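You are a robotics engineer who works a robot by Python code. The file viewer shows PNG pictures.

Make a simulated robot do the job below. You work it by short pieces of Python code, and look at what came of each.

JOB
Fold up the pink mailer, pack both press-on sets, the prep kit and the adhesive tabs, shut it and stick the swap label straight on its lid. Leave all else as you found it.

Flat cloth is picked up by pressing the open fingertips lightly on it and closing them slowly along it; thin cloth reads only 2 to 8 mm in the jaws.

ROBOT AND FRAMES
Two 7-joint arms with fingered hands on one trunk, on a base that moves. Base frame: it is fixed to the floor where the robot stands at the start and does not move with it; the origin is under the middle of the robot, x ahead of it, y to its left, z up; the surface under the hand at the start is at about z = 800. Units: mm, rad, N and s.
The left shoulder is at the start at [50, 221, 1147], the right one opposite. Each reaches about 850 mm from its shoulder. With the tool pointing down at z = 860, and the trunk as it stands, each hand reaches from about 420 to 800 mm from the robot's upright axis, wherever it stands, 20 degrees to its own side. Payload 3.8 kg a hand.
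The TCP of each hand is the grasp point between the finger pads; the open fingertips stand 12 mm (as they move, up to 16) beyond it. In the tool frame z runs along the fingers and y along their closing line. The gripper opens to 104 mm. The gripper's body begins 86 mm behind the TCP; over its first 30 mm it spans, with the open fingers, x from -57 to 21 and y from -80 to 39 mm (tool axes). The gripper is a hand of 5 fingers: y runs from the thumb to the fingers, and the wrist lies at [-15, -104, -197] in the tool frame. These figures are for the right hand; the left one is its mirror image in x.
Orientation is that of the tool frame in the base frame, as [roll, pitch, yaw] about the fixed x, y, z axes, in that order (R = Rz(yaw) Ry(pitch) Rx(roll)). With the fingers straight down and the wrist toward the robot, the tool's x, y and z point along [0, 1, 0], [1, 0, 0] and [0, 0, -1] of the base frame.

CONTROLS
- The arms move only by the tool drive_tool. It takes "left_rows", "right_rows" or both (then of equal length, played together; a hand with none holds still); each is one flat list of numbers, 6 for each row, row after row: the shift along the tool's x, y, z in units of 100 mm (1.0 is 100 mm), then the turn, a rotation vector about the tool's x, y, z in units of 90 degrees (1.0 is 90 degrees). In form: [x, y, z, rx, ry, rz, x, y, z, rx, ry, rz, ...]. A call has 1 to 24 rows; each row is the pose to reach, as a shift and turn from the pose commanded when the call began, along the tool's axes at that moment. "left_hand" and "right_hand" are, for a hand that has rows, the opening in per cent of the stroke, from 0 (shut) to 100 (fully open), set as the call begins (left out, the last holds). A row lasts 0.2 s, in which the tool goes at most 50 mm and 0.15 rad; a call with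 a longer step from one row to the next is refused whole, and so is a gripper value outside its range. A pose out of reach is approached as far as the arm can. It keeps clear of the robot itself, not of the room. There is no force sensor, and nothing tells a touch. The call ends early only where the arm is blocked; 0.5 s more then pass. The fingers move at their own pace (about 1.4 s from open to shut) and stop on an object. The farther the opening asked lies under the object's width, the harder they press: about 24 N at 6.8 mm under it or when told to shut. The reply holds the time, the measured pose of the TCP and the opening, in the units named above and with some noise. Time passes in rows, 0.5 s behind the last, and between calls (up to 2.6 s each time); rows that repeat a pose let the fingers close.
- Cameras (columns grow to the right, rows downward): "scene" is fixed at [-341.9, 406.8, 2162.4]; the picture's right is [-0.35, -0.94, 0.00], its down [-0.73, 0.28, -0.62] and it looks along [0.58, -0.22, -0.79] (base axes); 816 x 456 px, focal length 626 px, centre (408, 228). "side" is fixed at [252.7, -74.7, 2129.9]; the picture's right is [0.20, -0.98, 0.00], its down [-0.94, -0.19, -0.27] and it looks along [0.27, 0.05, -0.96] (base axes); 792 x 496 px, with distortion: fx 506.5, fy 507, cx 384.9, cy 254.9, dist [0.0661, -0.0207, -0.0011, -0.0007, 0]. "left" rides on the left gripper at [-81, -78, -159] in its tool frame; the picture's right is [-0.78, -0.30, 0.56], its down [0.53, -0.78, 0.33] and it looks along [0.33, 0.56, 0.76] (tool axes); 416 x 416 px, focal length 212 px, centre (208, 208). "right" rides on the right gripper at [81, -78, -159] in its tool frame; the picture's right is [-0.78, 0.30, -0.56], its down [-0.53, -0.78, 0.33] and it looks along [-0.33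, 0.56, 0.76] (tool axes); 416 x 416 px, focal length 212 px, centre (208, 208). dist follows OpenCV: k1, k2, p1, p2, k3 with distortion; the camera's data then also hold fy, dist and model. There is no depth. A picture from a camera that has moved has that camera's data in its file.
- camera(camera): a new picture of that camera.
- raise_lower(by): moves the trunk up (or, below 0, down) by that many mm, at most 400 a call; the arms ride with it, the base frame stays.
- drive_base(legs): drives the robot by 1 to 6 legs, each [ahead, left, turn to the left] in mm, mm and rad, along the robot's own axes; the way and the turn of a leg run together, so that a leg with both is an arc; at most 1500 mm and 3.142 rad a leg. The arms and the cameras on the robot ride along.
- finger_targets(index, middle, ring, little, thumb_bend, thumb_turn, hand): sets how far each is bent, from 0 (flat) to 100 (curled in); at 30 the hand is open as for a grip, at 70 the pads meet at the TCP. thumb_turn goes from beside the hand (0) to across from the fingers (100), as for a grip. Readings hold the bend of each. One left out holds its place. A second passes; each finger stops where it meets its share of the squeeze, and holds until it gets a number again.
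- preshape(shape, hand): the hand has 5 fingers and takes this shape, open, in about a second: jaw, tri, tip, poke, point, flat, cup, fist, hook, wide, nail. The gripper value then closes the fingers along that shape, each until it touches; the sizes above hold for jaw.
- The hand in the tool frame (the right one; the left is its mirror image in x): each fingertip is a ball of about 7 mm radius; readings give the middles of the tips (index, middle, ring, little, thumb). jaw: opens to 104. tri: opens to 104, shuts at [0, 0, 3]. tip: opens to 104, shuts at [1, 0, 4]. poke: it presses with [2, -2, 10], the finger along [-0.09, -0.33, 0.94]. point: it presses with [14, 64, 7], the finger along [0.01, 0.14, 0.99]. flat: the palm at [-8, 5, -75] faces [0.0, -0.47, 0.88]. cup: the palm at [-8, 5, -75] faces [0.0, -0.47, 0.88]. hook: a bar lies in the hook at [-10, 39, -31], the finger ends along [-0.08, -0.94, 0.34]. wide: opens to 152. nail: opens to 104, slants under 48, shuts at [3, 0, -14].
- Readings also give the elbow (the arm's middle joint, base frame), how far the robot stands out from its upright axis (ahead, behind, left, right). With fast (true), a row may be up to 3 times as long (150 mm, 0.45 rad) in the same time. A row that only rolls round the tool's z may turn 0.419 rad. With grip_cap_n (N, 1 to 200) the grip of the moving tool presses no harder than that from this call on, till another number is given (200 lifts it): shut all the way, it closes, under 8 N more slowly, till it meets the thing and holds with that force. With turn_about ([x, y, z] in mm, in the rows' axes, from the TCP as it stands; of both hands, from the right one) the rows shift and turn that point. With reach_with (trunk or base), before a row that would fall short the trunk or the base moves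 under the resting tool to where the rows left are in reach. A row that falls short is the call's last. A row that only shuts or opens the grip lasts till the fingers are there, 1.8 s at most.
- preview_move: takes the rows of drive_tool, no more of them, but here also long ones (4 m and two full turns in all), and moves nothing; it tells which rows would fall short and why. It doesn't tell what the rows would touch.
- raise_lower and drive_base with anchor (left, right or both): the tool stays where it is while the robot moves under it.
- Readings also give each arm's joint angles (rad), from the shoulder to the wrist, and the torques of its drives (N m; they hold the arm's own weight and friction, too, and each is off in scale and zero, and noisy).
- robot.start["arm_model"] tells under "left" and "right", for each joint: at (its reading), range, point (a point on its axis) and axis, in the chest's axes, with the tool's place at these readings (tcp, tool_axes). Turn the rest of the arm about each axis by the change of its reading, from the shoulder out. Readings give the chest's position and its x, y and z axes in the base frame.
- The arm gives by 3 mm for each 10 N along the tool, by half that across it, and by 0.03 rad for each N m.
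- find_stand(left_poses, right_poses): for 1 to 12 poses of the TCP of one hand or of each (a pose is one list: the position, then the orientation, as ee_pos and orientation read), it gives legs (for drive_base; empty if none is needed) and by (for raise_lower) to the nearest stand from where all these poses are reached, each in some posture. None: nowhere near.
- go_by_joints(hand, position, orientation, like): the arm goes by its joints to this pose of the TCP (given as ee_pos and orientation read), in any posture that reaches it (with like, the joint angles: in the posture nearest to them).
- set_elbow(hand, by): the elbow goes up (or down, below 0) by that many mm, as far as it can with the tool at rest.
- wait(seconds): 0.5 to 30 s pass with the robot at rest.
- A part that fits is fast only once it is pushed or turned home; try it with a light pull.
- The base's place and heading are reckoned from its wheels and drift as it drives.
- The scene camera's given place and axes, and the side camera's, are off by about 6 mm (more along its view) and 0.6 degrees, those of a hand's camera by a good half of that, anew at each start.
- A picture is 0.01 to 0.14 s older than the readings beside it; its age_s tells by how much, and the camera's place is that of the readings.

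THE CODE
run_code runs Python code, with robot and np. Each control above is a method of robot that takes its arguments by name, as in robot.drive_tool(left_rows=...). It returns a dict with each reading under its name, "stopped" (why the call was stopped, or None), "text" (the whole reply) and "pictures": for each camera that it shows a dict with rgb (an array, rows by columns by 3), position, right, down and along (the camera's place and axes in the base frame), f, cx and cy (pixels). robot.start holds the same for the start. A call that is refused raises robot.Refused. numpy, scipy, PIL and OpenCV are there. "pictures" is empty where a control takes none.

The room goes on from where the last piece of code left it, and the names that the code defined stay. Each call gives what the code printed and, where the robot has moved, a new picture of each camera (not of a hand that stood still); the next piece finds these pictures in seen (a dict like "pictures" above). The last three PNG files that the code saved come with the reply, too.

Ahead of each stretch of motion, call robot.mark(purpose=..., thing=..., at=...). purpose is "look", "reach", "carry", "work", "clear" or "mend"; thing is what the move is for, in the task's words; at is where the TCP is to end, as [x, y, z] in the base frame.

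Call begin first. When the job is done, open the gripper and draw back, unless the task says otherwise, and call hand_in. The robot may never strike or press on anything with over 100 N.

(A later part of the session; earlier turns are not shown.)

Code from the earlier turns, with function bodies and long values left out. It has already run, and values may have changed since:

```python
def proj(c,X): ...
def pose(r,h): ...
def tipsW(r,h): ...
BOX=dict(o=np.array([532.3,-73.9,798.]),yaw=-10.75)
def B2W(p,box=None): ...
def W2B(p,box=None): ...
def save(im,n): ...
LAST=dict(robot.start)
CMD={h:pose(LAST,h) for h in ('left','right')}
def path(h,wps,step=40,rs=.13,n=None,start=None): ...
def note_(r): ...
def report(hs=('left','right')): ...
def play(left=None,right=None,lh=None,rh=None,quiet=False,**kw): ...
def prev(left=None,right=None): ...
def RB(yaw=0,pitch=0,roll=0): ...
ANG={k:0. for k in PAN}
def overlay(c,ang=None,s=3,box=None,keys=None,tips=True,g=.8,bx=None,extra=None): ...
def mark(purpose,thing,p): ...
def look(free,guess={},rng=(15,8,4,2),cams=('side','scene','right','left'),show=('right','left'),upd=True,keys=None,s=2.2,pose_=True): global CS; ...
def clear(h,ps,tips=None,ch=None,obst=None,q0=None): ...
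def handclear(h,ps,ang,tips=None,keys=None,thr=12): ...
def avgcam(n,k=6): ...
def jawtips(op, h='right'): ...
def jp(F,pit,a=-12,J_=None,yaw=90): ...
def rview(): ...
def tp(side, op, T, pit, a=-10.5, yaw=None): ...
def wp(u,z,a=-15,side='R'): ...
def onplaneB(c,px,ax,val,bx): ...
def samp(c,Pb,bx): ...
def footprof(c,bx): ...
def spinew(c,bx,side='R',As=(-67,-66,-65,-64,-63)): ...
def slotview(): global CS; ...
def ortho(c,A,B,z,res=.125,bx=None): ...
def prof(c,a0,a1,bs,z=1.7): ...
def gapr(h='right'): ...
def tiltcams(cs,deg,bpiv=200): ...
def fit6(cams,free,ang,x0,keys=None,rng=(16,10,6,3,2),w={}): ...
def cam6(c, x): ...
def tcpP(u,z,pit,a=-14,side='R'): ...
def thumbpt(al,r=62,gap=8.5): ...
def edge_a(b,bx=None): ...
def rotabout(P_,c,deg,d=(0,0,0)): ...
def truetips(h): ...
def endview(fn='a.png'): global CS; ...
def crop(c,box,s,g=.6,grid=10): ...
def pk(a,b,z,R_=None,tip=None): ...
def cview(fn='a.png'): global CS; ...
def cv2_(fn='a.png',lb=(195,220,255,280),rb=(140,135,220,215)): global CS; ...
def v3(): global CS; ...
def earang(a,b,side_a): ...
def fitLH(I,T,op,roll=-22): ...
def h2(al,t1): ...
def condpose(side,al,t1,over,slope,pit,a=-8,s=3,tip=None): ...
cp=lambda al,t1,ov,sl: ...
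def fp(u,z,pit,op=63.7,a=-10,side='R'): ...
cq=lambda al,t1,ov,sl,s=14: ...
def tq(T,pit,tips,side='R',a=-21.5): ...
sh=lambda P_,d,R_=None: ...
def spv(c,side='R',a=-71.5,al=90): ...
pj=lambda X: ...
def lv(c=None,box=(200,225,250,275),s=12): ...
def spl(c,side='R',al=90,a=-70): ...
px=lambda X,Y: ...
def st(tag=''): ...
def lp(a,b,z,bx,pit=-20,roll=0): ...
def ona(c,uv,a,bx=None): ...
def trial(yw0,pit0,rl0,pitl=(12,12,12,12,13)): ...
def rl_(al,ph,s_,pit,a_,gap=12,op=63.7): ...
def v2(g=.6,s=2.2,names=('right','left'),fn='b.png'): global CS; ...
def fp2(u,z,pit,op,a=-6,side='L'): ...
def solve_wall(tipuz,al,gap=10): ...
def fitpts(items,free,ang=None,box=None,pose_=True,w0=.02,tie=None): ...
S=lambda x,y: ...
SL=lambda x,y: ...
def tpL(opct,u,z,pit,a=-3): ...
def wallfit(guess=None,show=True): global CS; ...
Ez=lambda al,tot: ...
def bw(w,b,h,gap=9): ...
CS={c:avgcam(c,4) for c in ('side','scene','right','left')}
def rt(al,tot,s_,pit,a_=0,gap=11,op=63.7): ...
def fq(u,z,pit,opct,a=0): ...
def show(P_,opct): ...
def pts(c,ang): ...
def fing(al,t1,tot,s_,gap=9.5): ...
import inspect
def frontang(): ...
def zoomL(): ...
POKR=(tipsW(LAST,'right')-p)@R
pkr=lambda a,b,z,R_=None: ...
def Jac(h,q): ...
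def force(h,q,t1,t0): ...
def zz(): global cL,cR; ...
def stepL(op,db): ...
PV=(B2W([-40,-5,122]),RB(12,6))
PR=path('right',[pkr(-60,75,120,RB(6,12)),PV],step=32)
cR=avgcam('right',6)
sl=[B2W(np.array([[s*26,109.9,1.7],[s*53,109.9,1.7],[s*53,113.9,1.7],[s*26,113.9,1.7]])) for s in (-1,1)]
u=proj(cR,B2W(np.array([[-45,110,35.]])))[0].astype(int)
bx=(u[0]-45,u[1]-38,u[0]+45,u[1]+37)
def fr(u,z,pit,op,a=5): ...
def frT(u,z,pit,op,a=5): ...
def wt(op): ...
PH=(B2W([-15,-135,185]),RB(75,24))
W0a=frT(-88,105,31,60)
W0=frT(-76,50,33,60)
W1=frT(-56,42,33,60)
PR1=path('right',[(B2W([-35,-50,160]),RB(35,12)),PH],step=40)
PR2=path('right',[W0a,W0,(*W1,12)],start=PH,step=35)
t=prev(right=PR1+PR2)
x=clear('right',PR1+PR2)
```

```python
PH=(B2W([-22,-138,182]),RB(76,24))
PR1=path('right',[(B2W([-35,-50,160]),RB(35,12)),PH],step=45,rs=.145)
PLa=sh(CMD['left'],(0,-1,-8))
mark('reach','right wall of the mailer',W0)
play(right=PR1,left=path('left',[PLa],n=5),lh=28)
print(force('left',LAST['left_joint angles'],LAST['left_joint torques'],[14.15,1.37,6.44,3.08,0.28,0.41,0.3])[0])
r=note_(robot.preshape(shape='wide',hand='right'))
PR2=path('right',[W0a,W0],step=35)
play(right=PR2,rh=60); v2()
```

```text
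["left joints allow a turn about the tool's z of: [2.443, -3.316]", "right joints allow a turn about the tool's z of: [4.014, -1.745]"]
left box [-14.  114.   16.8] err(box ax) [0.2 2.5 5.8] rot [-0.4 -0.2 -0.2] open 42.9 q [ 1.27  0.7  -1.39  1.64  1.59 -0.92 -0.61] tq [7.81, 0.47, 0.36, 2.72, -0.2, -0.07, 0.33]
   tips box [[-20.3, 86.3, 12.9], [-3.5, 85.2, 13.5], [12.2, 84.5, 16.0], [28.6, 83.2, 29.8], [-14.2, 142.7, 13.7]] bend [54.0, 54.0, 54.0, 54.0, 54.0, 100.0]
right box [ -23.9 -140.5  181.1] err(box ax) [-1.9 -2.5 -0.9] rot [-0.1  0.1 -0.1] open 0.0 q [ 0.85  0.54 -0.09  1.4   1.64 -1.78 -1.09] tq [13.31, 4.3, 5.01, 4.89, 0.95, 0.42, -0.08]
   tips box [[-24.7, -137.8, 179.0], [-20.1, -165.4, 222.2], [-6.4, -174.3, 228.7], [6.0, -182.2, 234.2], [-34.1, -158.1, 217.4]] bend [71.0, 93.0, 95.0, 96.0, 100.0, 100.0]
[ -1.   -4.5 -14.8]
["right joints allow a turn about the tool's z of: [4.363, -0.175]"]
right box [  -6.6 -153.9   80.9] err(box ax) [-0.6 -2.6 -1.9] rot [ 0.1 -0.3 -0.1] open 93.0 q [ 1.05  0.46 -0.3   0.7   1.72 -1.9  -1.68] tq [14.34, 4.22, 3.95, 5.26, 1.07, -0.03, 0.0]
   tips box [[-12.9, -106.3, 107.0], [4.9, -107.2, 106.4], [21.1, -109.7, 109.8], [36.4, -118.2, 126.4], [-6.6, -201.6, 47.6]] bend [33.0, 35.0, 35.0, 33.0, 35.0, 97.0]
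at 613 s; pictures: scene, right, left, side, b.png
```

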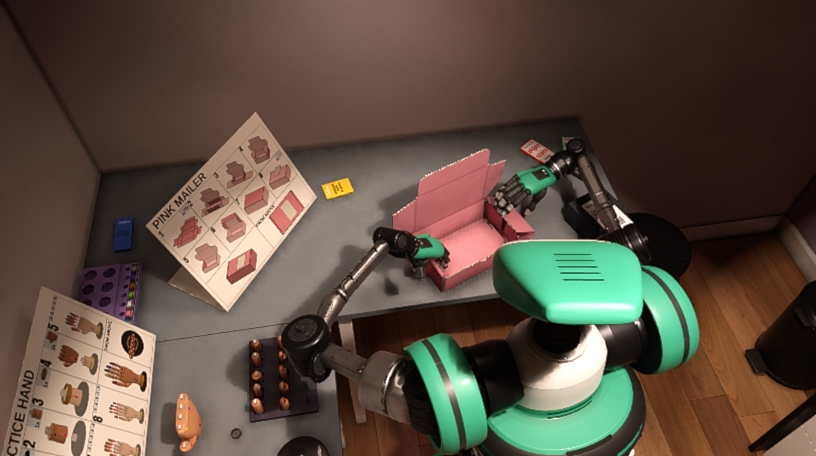

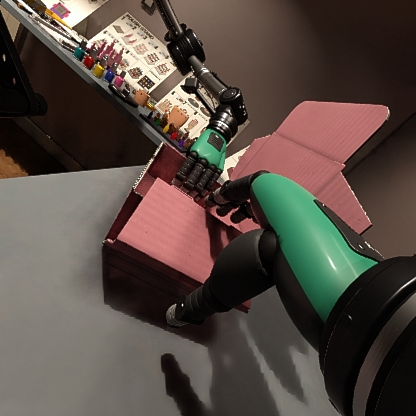

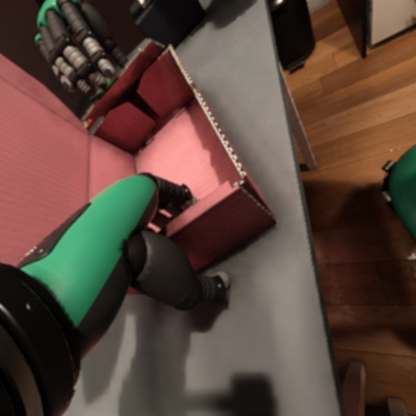

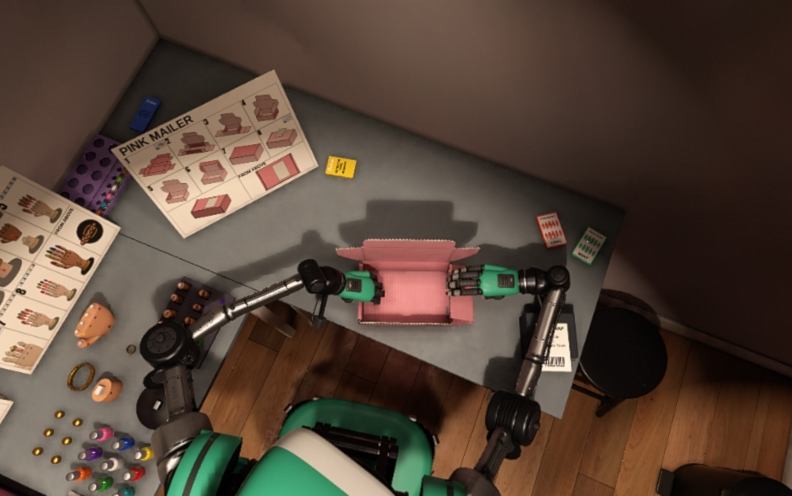

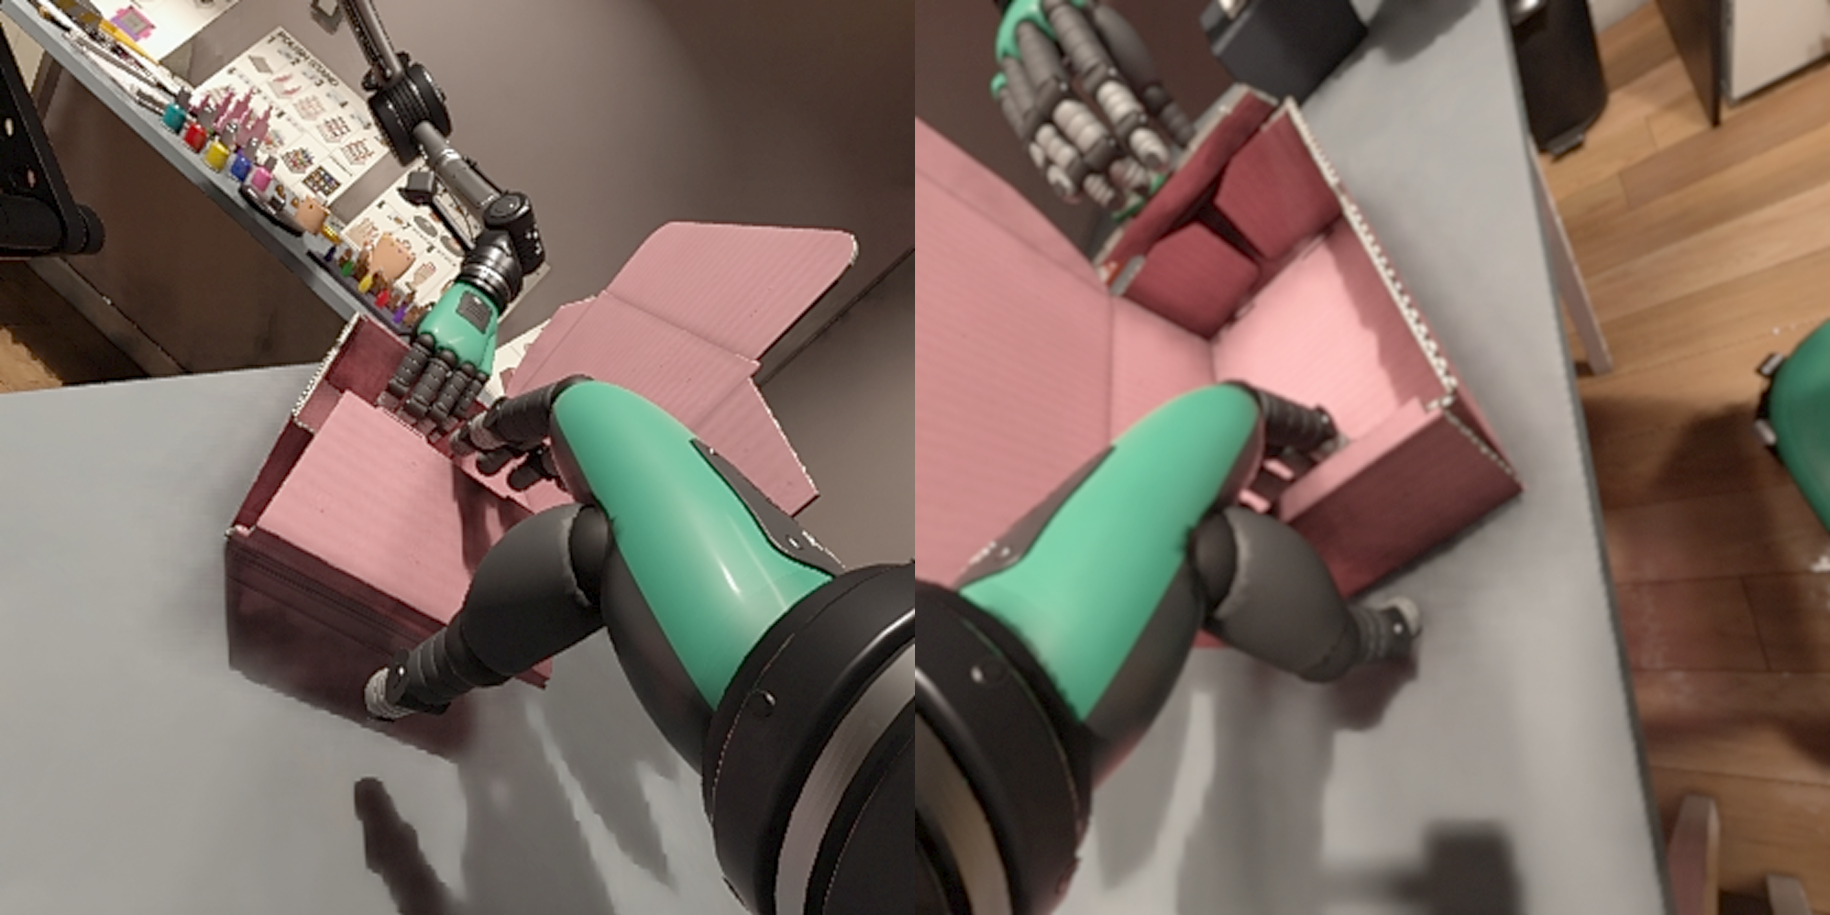

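```python
it=[(CS['right'],'outR',(-75.5,-192),S(229,533)),(CS['right'],'outR',(-75.5,-118.5),S(230,665)),(CS['right'],'inR',(-69,-269.5),S(346,391)),(CS['right'],'inR',(-71.5,-199),S(255,526)),(CS['right'],'front',(-147.5,-115.5),S(294,415))]
b_,a_=fitpts(it,['outR','spR','inR','front'],pose_=False)
off=(0,2.5,1.5)
Ws=[(frT(-54,42,33,60),60),(frT(-31,48,30,47),47),(frT(-17,47,27,40),40),(frT(-10,44.5,21,36),36)]
mark('work','right wall of the mailer',Ws[-1][0])
for P,op in Ws[:3]:
    play(right=path('right',[sh(P,off)],step=9,rs=.05),rh=op)
v2()
```

```text
[526.6 -70.1 798. ] 10.37 {'outR': 43.7, 'spR': 67.3, 'inR': 37.1, 'front': 83.8} res [  3.3   2.4  -1.6 -57.8   1.    0.9   1.5   0.6  -0.6   1.2]
["right joints allow a turn about the tool's z of: [4.538, -0.349]"]
right box [  -5.5 -130.2   73.8] err(box ax) [ 0.5 -3.4 -2.5] rot [-0.1 -0.3 -0.3] open 93.6 q [ 0.98  0.44 -0.29  0.81  1.72 -1.85 -1.63] tq [14.1, 3.14, 4.42, 5.52, 1.24, -0.01, -0.03]
   tips box [[-11.3, -83.9, 97.5], [5.6, -84.9, 98.0], [22.3, -86.0, 102.5], [36.2, -95.9, 115.8], [-5.6, -173.8, 42.4]] bend [34.0, 35.0, 35.0, 36.0, 34.0, 98.0]
["right joints allow a turn about the tool's z of: [4.538, -0.524]"]
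right box [  -4.  -110.9   74.2] err(box ax) [ 2.  -0.2 -0.9] rot [ 0.3 -0.2 -0.3] open 81.4 q [ 0.94  0.44 -0.3   0.93  1.7  -1.81 -1.56] tq [14.34, 3.03, 5.03, 5.53, 1.54, 0.02, -0.04]
   tips box [[-9.1, -66.6, 94.5], [6.3, -70.1, 93.8], [24.2, -72.4, 96.6], [39.5, -79.1, 108.4], [-4.2, -144.2, 50.1]] bend [38.0, 41.0, 42.0, 42.0, 40.0, 99.0]
["right joints allow a turn about the tool's z of: [4.538, -0.698]"]
right box [  -5.2 -101.7   68.6] err(box ax) [ 0.8 -1.6 -1.1] rot [ 0.2 -0.1 -0.3] open 65.8 q [ 0.93  0.45 -0.35  1.    1.7  -1.77 -1.53] tq [13.63, 3.39, 4.97, 4.82, 1.25, -0.05, -0.12]
   tips box [[-10.8, -66.1, 82.1], [6.3, -67.4, 82.3], [22.3, -67.2, 86.1], [37.9, -71.0, 97.4], [-4.7, -141.8, 45.3]] bend [46.0, 47.0, 47.0, 47.0, 42.0, 99.0]
at 618 s; pictures: scene, right, side, b.png
```

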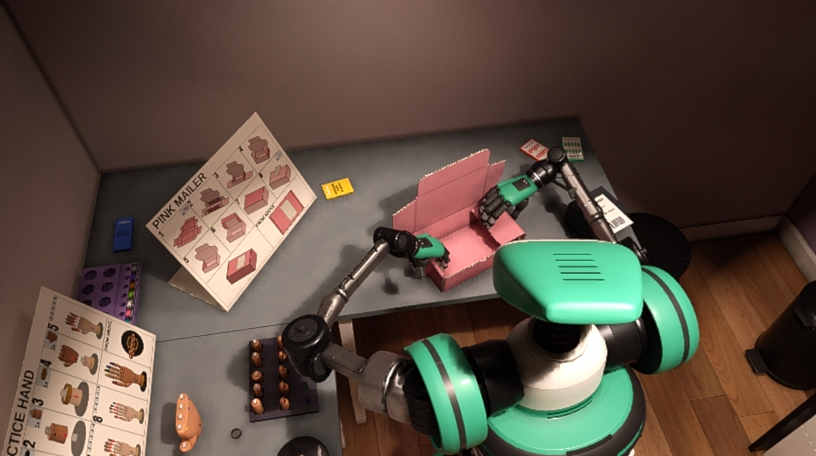

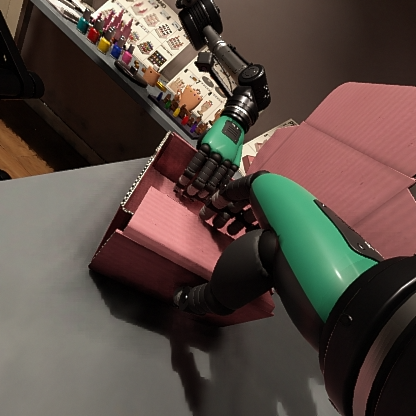

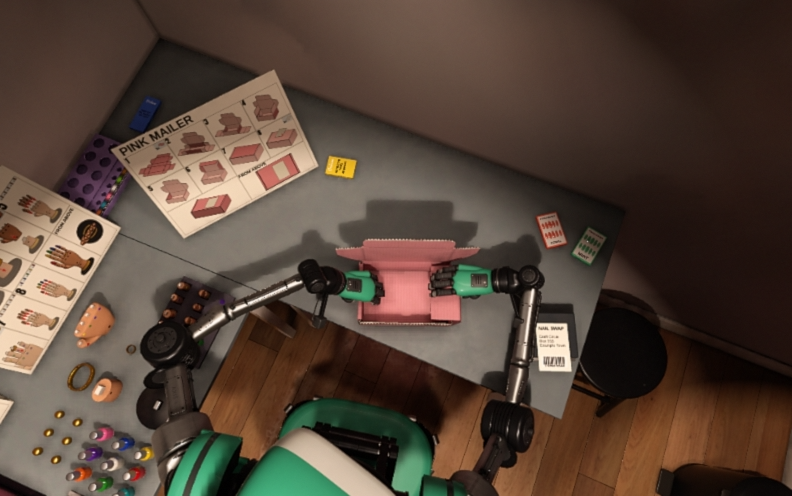

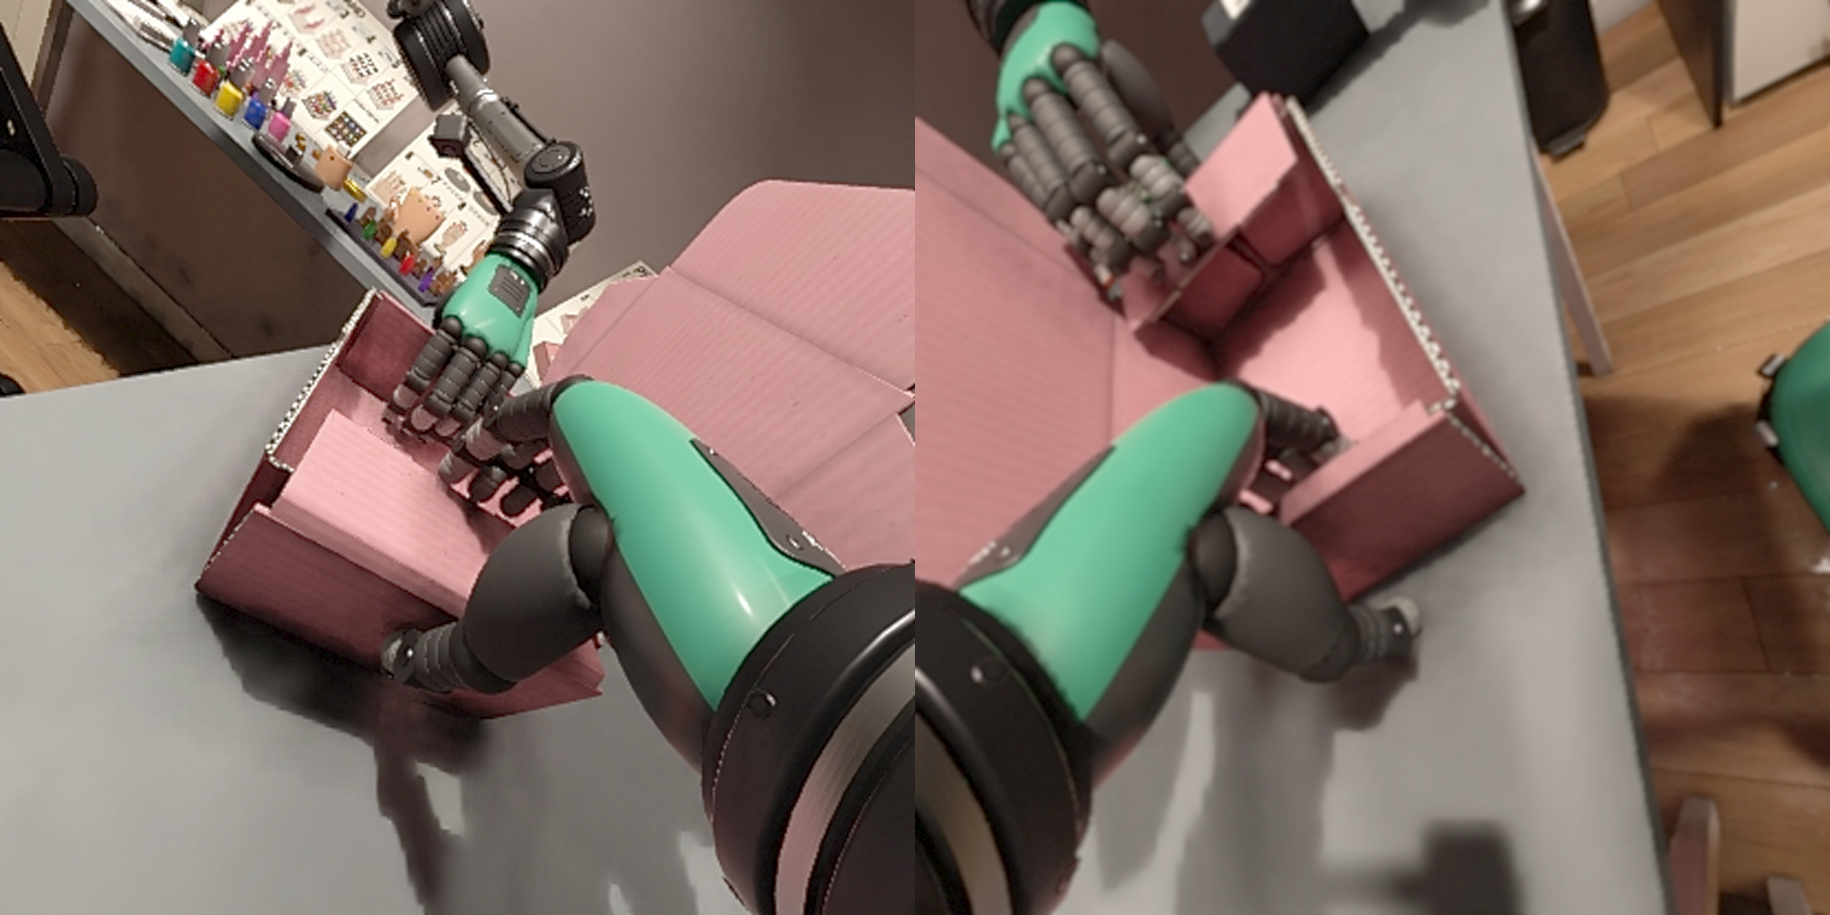

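```python
P=sh(frT(-10,46,22,36),(0,3,1.5))
play(right=path('right',[P],step=5,rs=.04),rh=36); v2()
```

```text
["right joints allow a turn about the tool's z of: [4.363, -1.396]"]
right box [ -6.3 -95.2  63.4] err(box ax) [-0.3 -1.5 -1.2] rot [ 0.1 -0.5 -0.4] open 59.7 q [ 0.91  0.46 -0.38  1.08  1.64 -1.73 -1.48] tq [14.33, 2.3, 4.85, 4.88, 1.15, 0.03, -0.11]
   tips box [[-11.7, -59.9, 72.2], [4.6, -62.6, 72.4], [21.5, -64.8, 76.6], [36.0, -66.0, 89.0], [-6.6, -132.2, 45.2]] bend [48.0, 49.0, 49.0, 49.0, 46.0, 99.0]
at 619 s; pictures: scene, right, side, b.png
```

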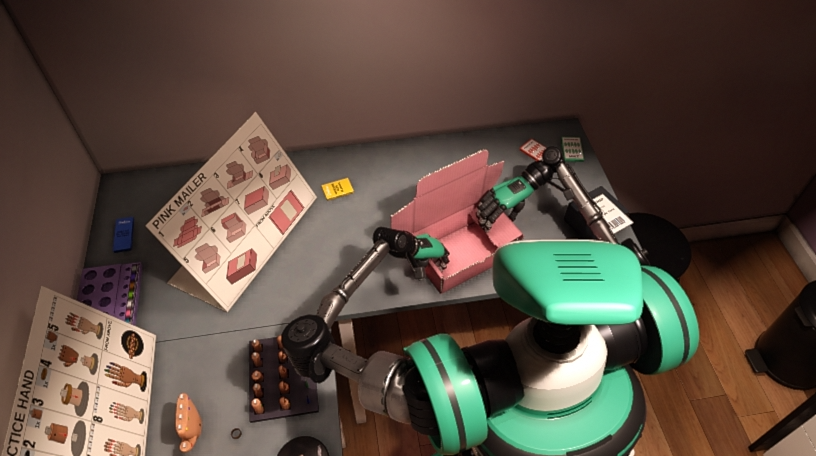

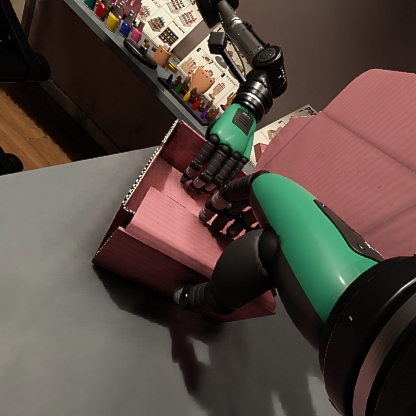

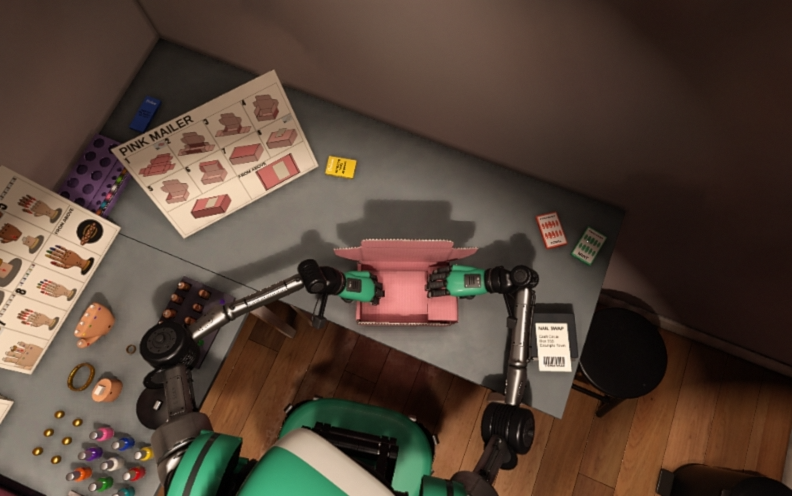

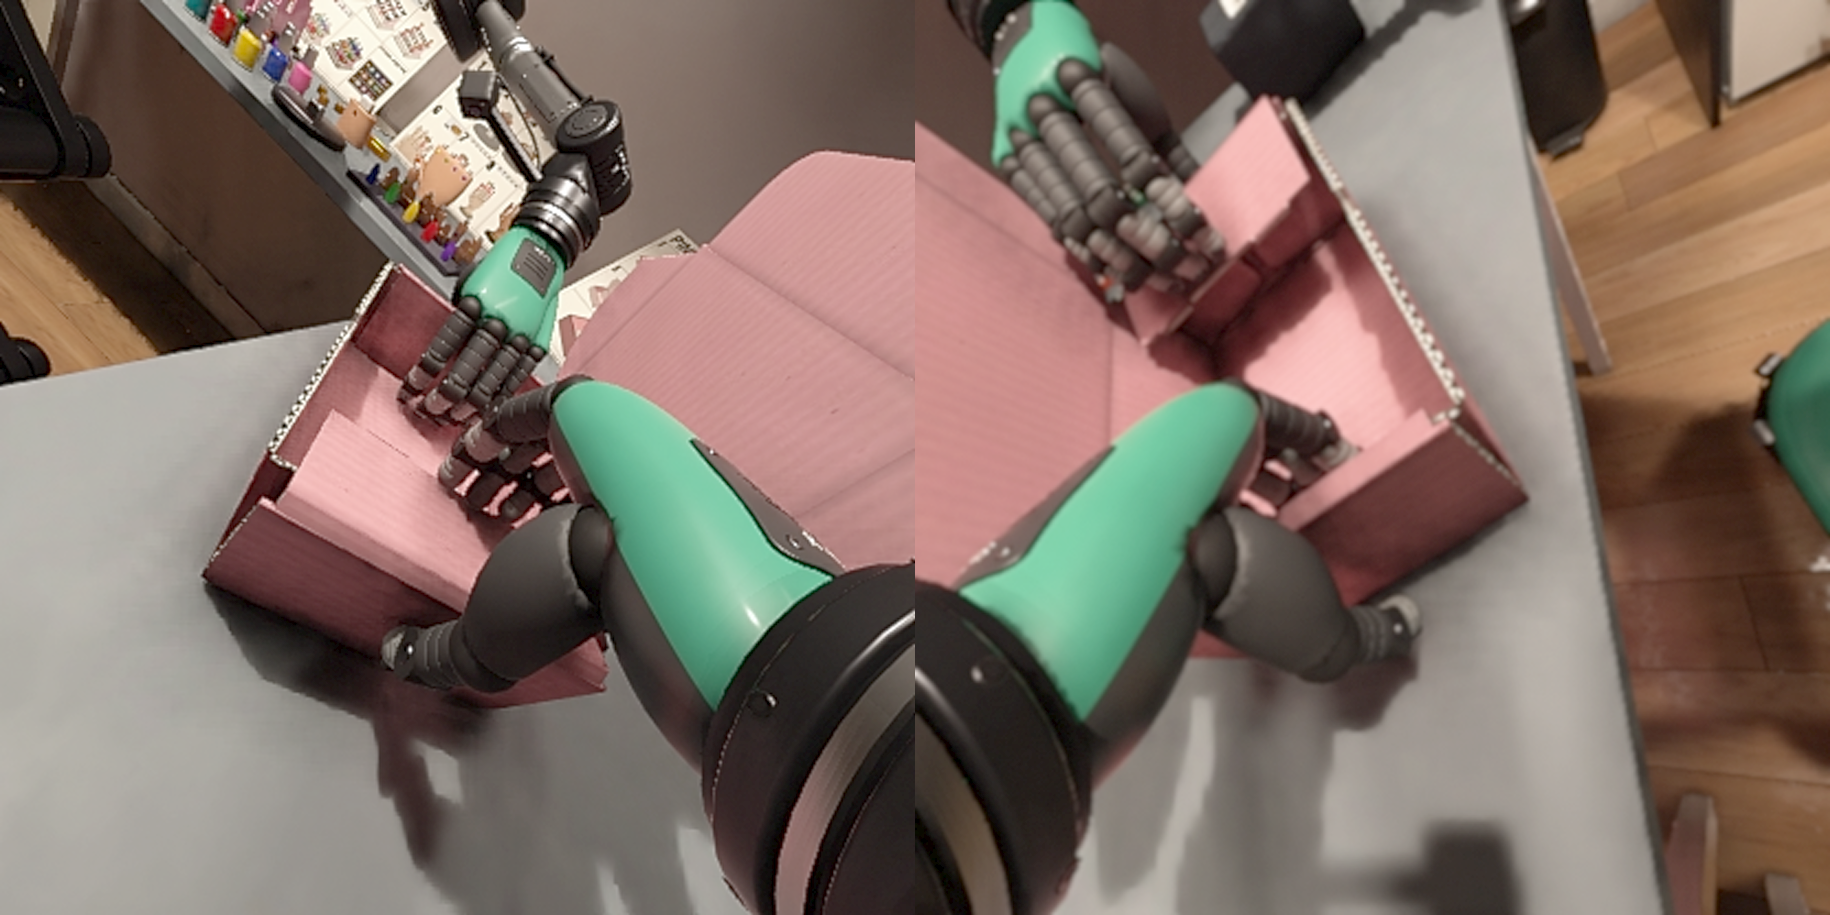

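```python
report(['left'])
print(force('left',LAST['left_joint angles'],LAST['left_joint torques'],[14.15,1.37,6.44,3.08,0.28,0.41,0.3])[0])
cR,cL=CS['right'],CS['left']
it=[(cR,'outR',(-75.5,-192),S(262,499)),(cR,'outR',(-75.5,-118.5),S(204,577)),(cR,'inR',(-69,-269.5),S(334,410)),(cR,'inR',(-71.5,-199),S(286,493)),(cR,'front',(-147.5,-115.5),S(273,455)),(cR,'front',(-147.5,115.5),S(391,263)),
    (cL,'outL',(-75.5,118.5),SL(1528,497)),(cL,'outL',(-75.5,192),SL(1452,420)),(cL,'front',(-147.5,115.5),SL(1461,402)),(cL,'front',(-147.5,-115.5),SL(1287,99)),(cL,'inR',(-69,-269.5),SL(1309,180)),(cL,'inR',(69,-269.5),SL(1146,346)),(cL,'inR',(-71.5,-199),SL(1270,101))]
b_,a_=fitpts(it,['outR','spR','inR','front'],ang={**ANG,'outR':78,'spR':55,'inR':57})
save(np.hstack([overlay(CS[c],a_,s=2.2,bx=b_,keys=['outR','spR','inR','front','feR','beR','outL','base']) for c in ('right','left')]),'a.png')
```

```text
left box [-13.4 111.8  17.1] err(box ax) [0.7 0.4 6.1] rot [-0.5 -0.2 -0.2] open 40.7 q [ 1.27  0.7  -1.39  1.64  1.59 -0.92 -0.61] tq [8.18, 2.16, 0.13, 1.7, -0.61, -0.65, 0.1]
   tips box [[-19.9, 85.5, 12.6], [-3.2, 82.8, 14.3], [12.7, 82.4, 16.3], [29.1, 81.1, 30.2], [-13.7, 140.6, 13.9]] bend [56.0, 54.0, 54.0, 54.0, 54.0, 100.0]
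[ -0.3  -0.8 -14.4]
[525.7 -65.9 798. ] 10.23 {'outR': 78.4, 'spR': 70.3, 'inR': 43.3, 'front': 85.1} res [ 0.2  2.1 -1.6  0.9 -0.4  0.1  0.6 -1.2 -0.7  0.8  1.7  1.1  3.   1.
 -1.6 -0.1  0.4  0.4  1.1 -0.1  1.4 -0.5 -1.7  1.8  0.2 -0.4]
at 619 s; pictures: a.png
```

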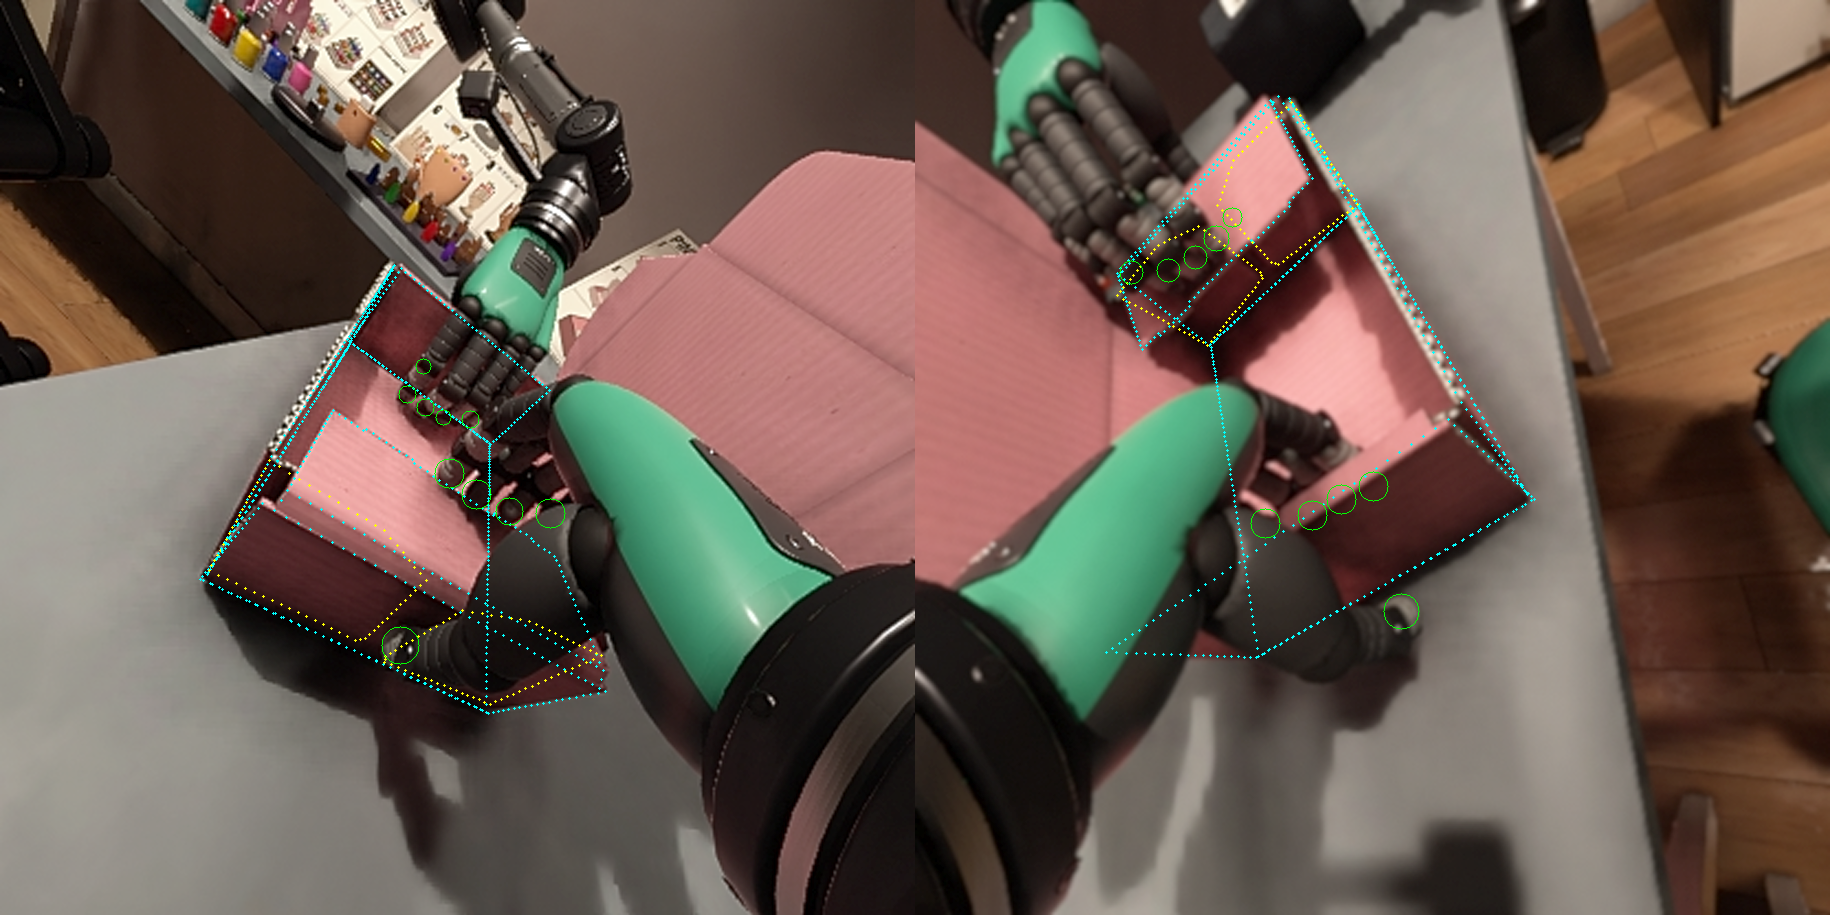

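```python
BOX.update(b_); ANG.update(a_)
T0R=list(LAST['right_joint torques'])
def showR():
    t_=W2B(tipsW(LAST,'right')); print('   F',(118.5+t_[:3,1]).round(1),t_[1,2].round(1),'T',(118.5+t_[4,1]).round(1),t_[4,2].round(1),'force',force('right',LAST['right_joint angles'],LAST['right_joint torques'],T0R)[0])
K=[(87,70,202,59,17,36),(88,72,215,57,12,32),(88.5,74,228,56,8,27)]
for al,t1,tot,s_,pit,op in K:
    u,z=fing(al,t1,tot,s_,8.7); P=sh(fr(u,z,pit,op),(0,1.5,1.3)); print('want',round(u,1),round(z,1))
    play(right=path('right',[P],step=5,rs=.04),rh=op,quiet=True); showR()
    e=(pose(LAST,'right')[0]-CMD['right'][0])[2]
    if e>2.3: print('load',e); break
v2()
```

```text
want 60.4 63.0
["right joints allow a turn about the tool's z of: [2.793, -1.571]"]
   F [58.9 58.3 59.1] 62.3 T -8.6 42.9 force [-0.3  1.9 -0.9]
want 55.5 51.2
["right joints allow a turn about the tool's z of: [2.793, -1.571]"]
   F [45.7 47.6 45.2] 53.3 T -6.5 42.3 force [ 0.1  6.5 -3.9]
want 48.5 40.7
["right joints allow a turn about the tool's z of: [2.793, -1.571]"]
   F [41.8 42.  38.2] 42.3 T -7.0 36.1 force [ 0.8  3.9 -2.8]
at 623 s; pictures: scene, right, side, b.png
```

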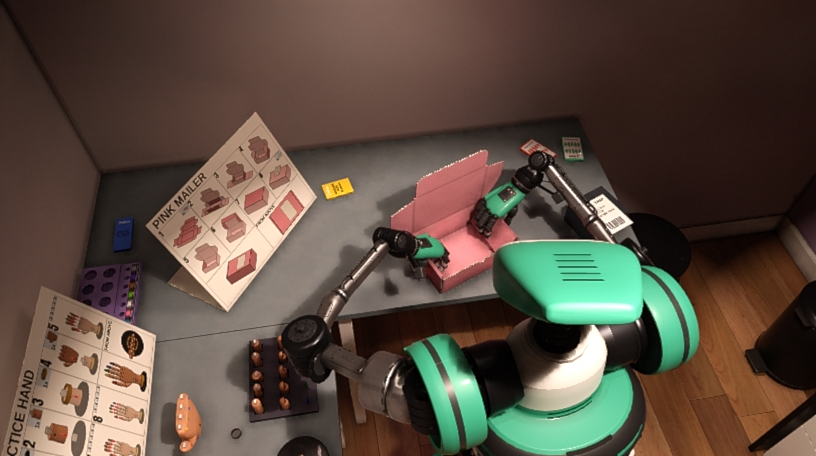

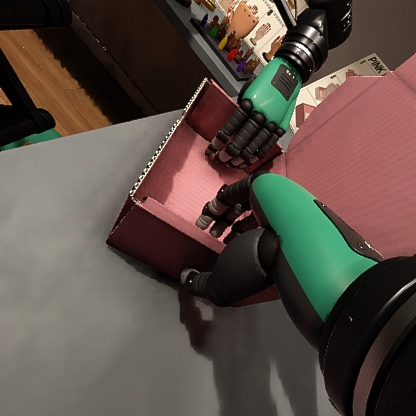

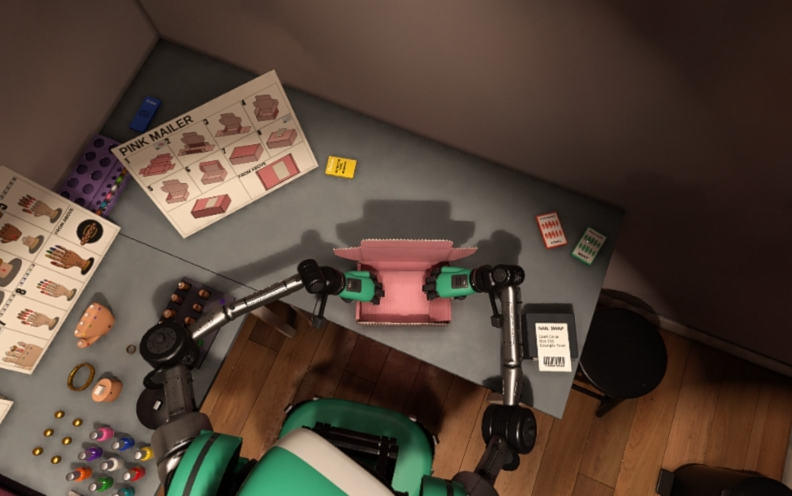

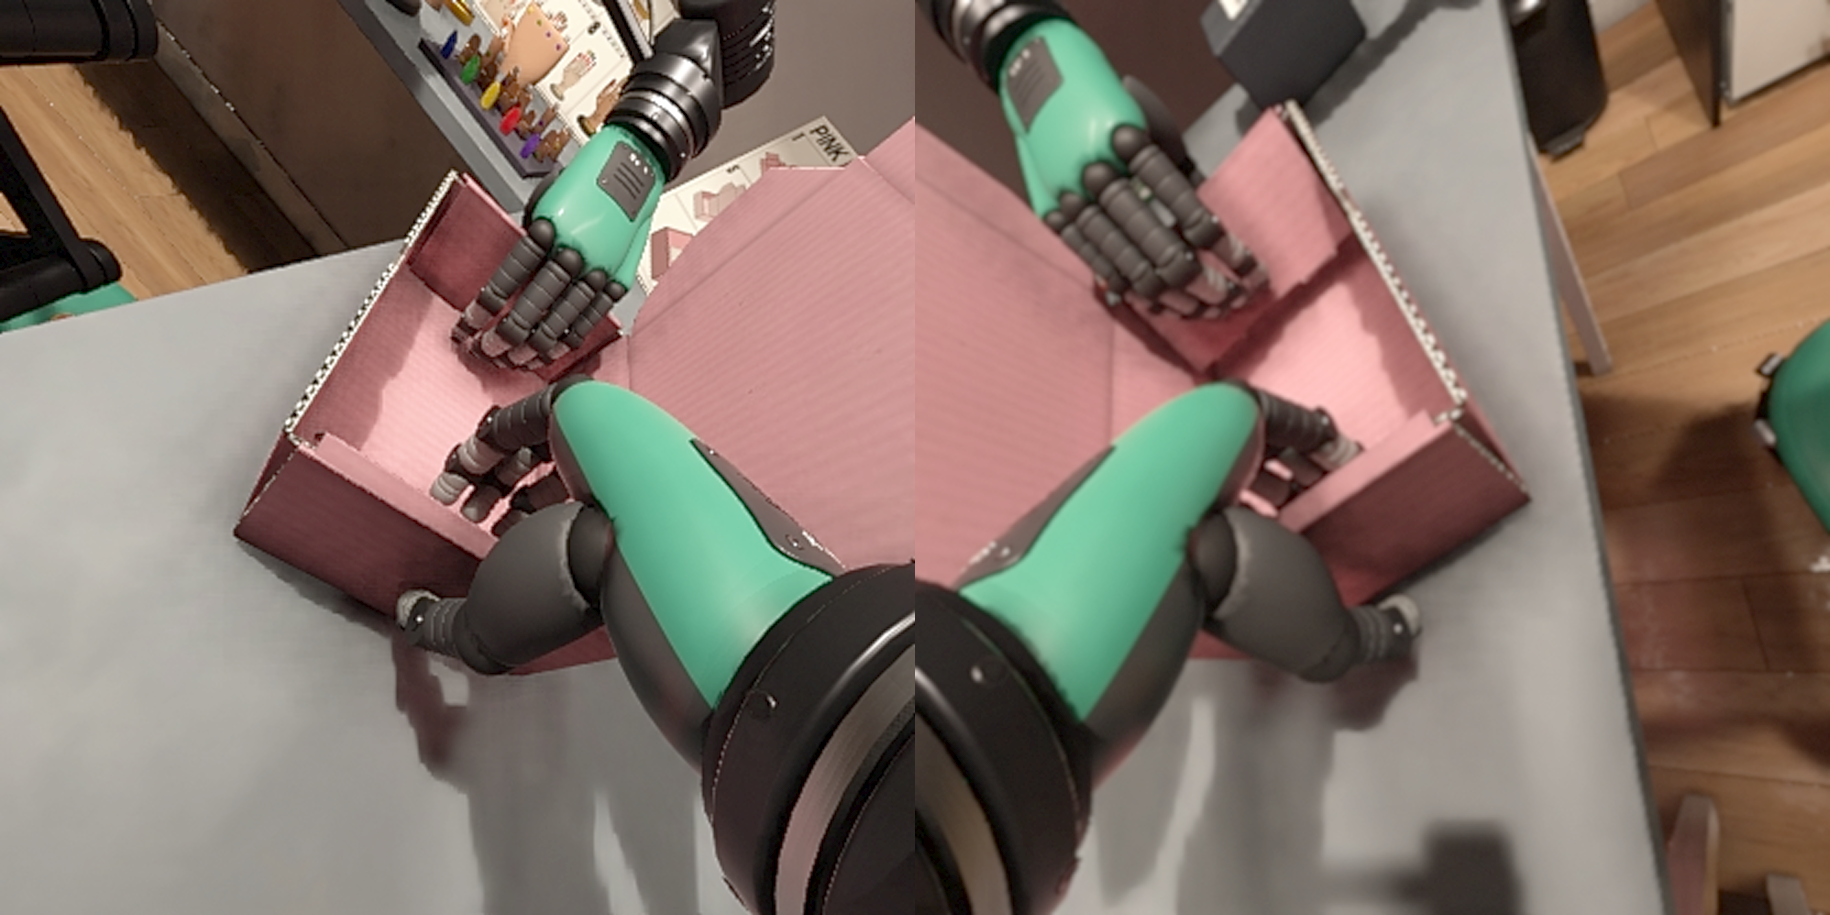

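```python
for (u,z,pit,op) in [(38,32,4,20.5),(30,24,0,15.5),(26.5,19,0,12.5)]:
    P=sh(fr(u,z,pit,op),(0,0,1.0)); print('want',u,z,W2B(P[0]).round(1))
    play(right=path('right',[P],step=4.5,rs=.04),rh=op,quiet=True); showR()
    e=(pose(LAST,'right')[0]-CMD['right'][0])[2]
    if e>3.5: print('load',e); break
report(); v2()
```

```text
want 38 32 [  -6.  -103.8   35.4]
["right joints allow a turn about the tool's z of: [3.316, -1.745]"]
   F [31.2 33.9 32.4] 34.1 T -1.6 32.1 force [ 1.2  1.9 -2.4]
want 30 24 [  -6.  -107.8   29. ]
["right joints allow a turn about the tool's z of: [3.316, -1.745]"]
   F [25.4 26.  27.1] 25.6 T -4.1 26.6 force [ 0.6 -1.  -1.3]
want 26.5 19 [  -6. -109.   24.]
["right joints allow a turn about the tool's z of: [3.316, -1.745]"]
   F [27.4 27.8 27.5] 18.8 T -6.8 19.4 force [ 0.8 -2.4  0.2]
left box [-13.6 107.2  15.9] err(box ax) [0.7 0.1 4.9] rot [-0.6 -0.2 -0.3] open 41.7 q [ 1.27  0.7  -1.39  1.64  1.59 -0.92 -0.61] tq [8.41, 1.66, 1.32, 2.09, -0.63, -0.68, 0.08]
   tips box [[-19.7, 76.5, 12.6], [-3.2, 81.5, 12.2], [12.6, 77.8, 15.2], [29.0, 76.6, 29.0], [-13.8, 136.0, 12.7]] bend [53.0, 55.0, 54.0, 54.0, 54.0, 100.0]
right box [  -5.  -108.3   22.6] err(box ax) [ 1.   0.7 -1.4] rot [ 0.3  0.2 -0.2] open 18.6 q [ 0.92  0.49 -0.55  1.22  1.38 -1.66 -1.38] tq [13.78, 3.5, 6.13, 4.81, 0.63, 0.12, -0.11]
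   tips box [[-10.2, -91.1, 18.7], [5.3, -90.7, 18.8], [22.6, -91.0, 22.8], [37.1, -89.4, 34.2], [-5.4, -125.3, 19.4]] bend [63.0, 62.0, 62.0, 62.0, 63.0, 100.0]
at 626 s; pictures: scene, right, side, b.png
```

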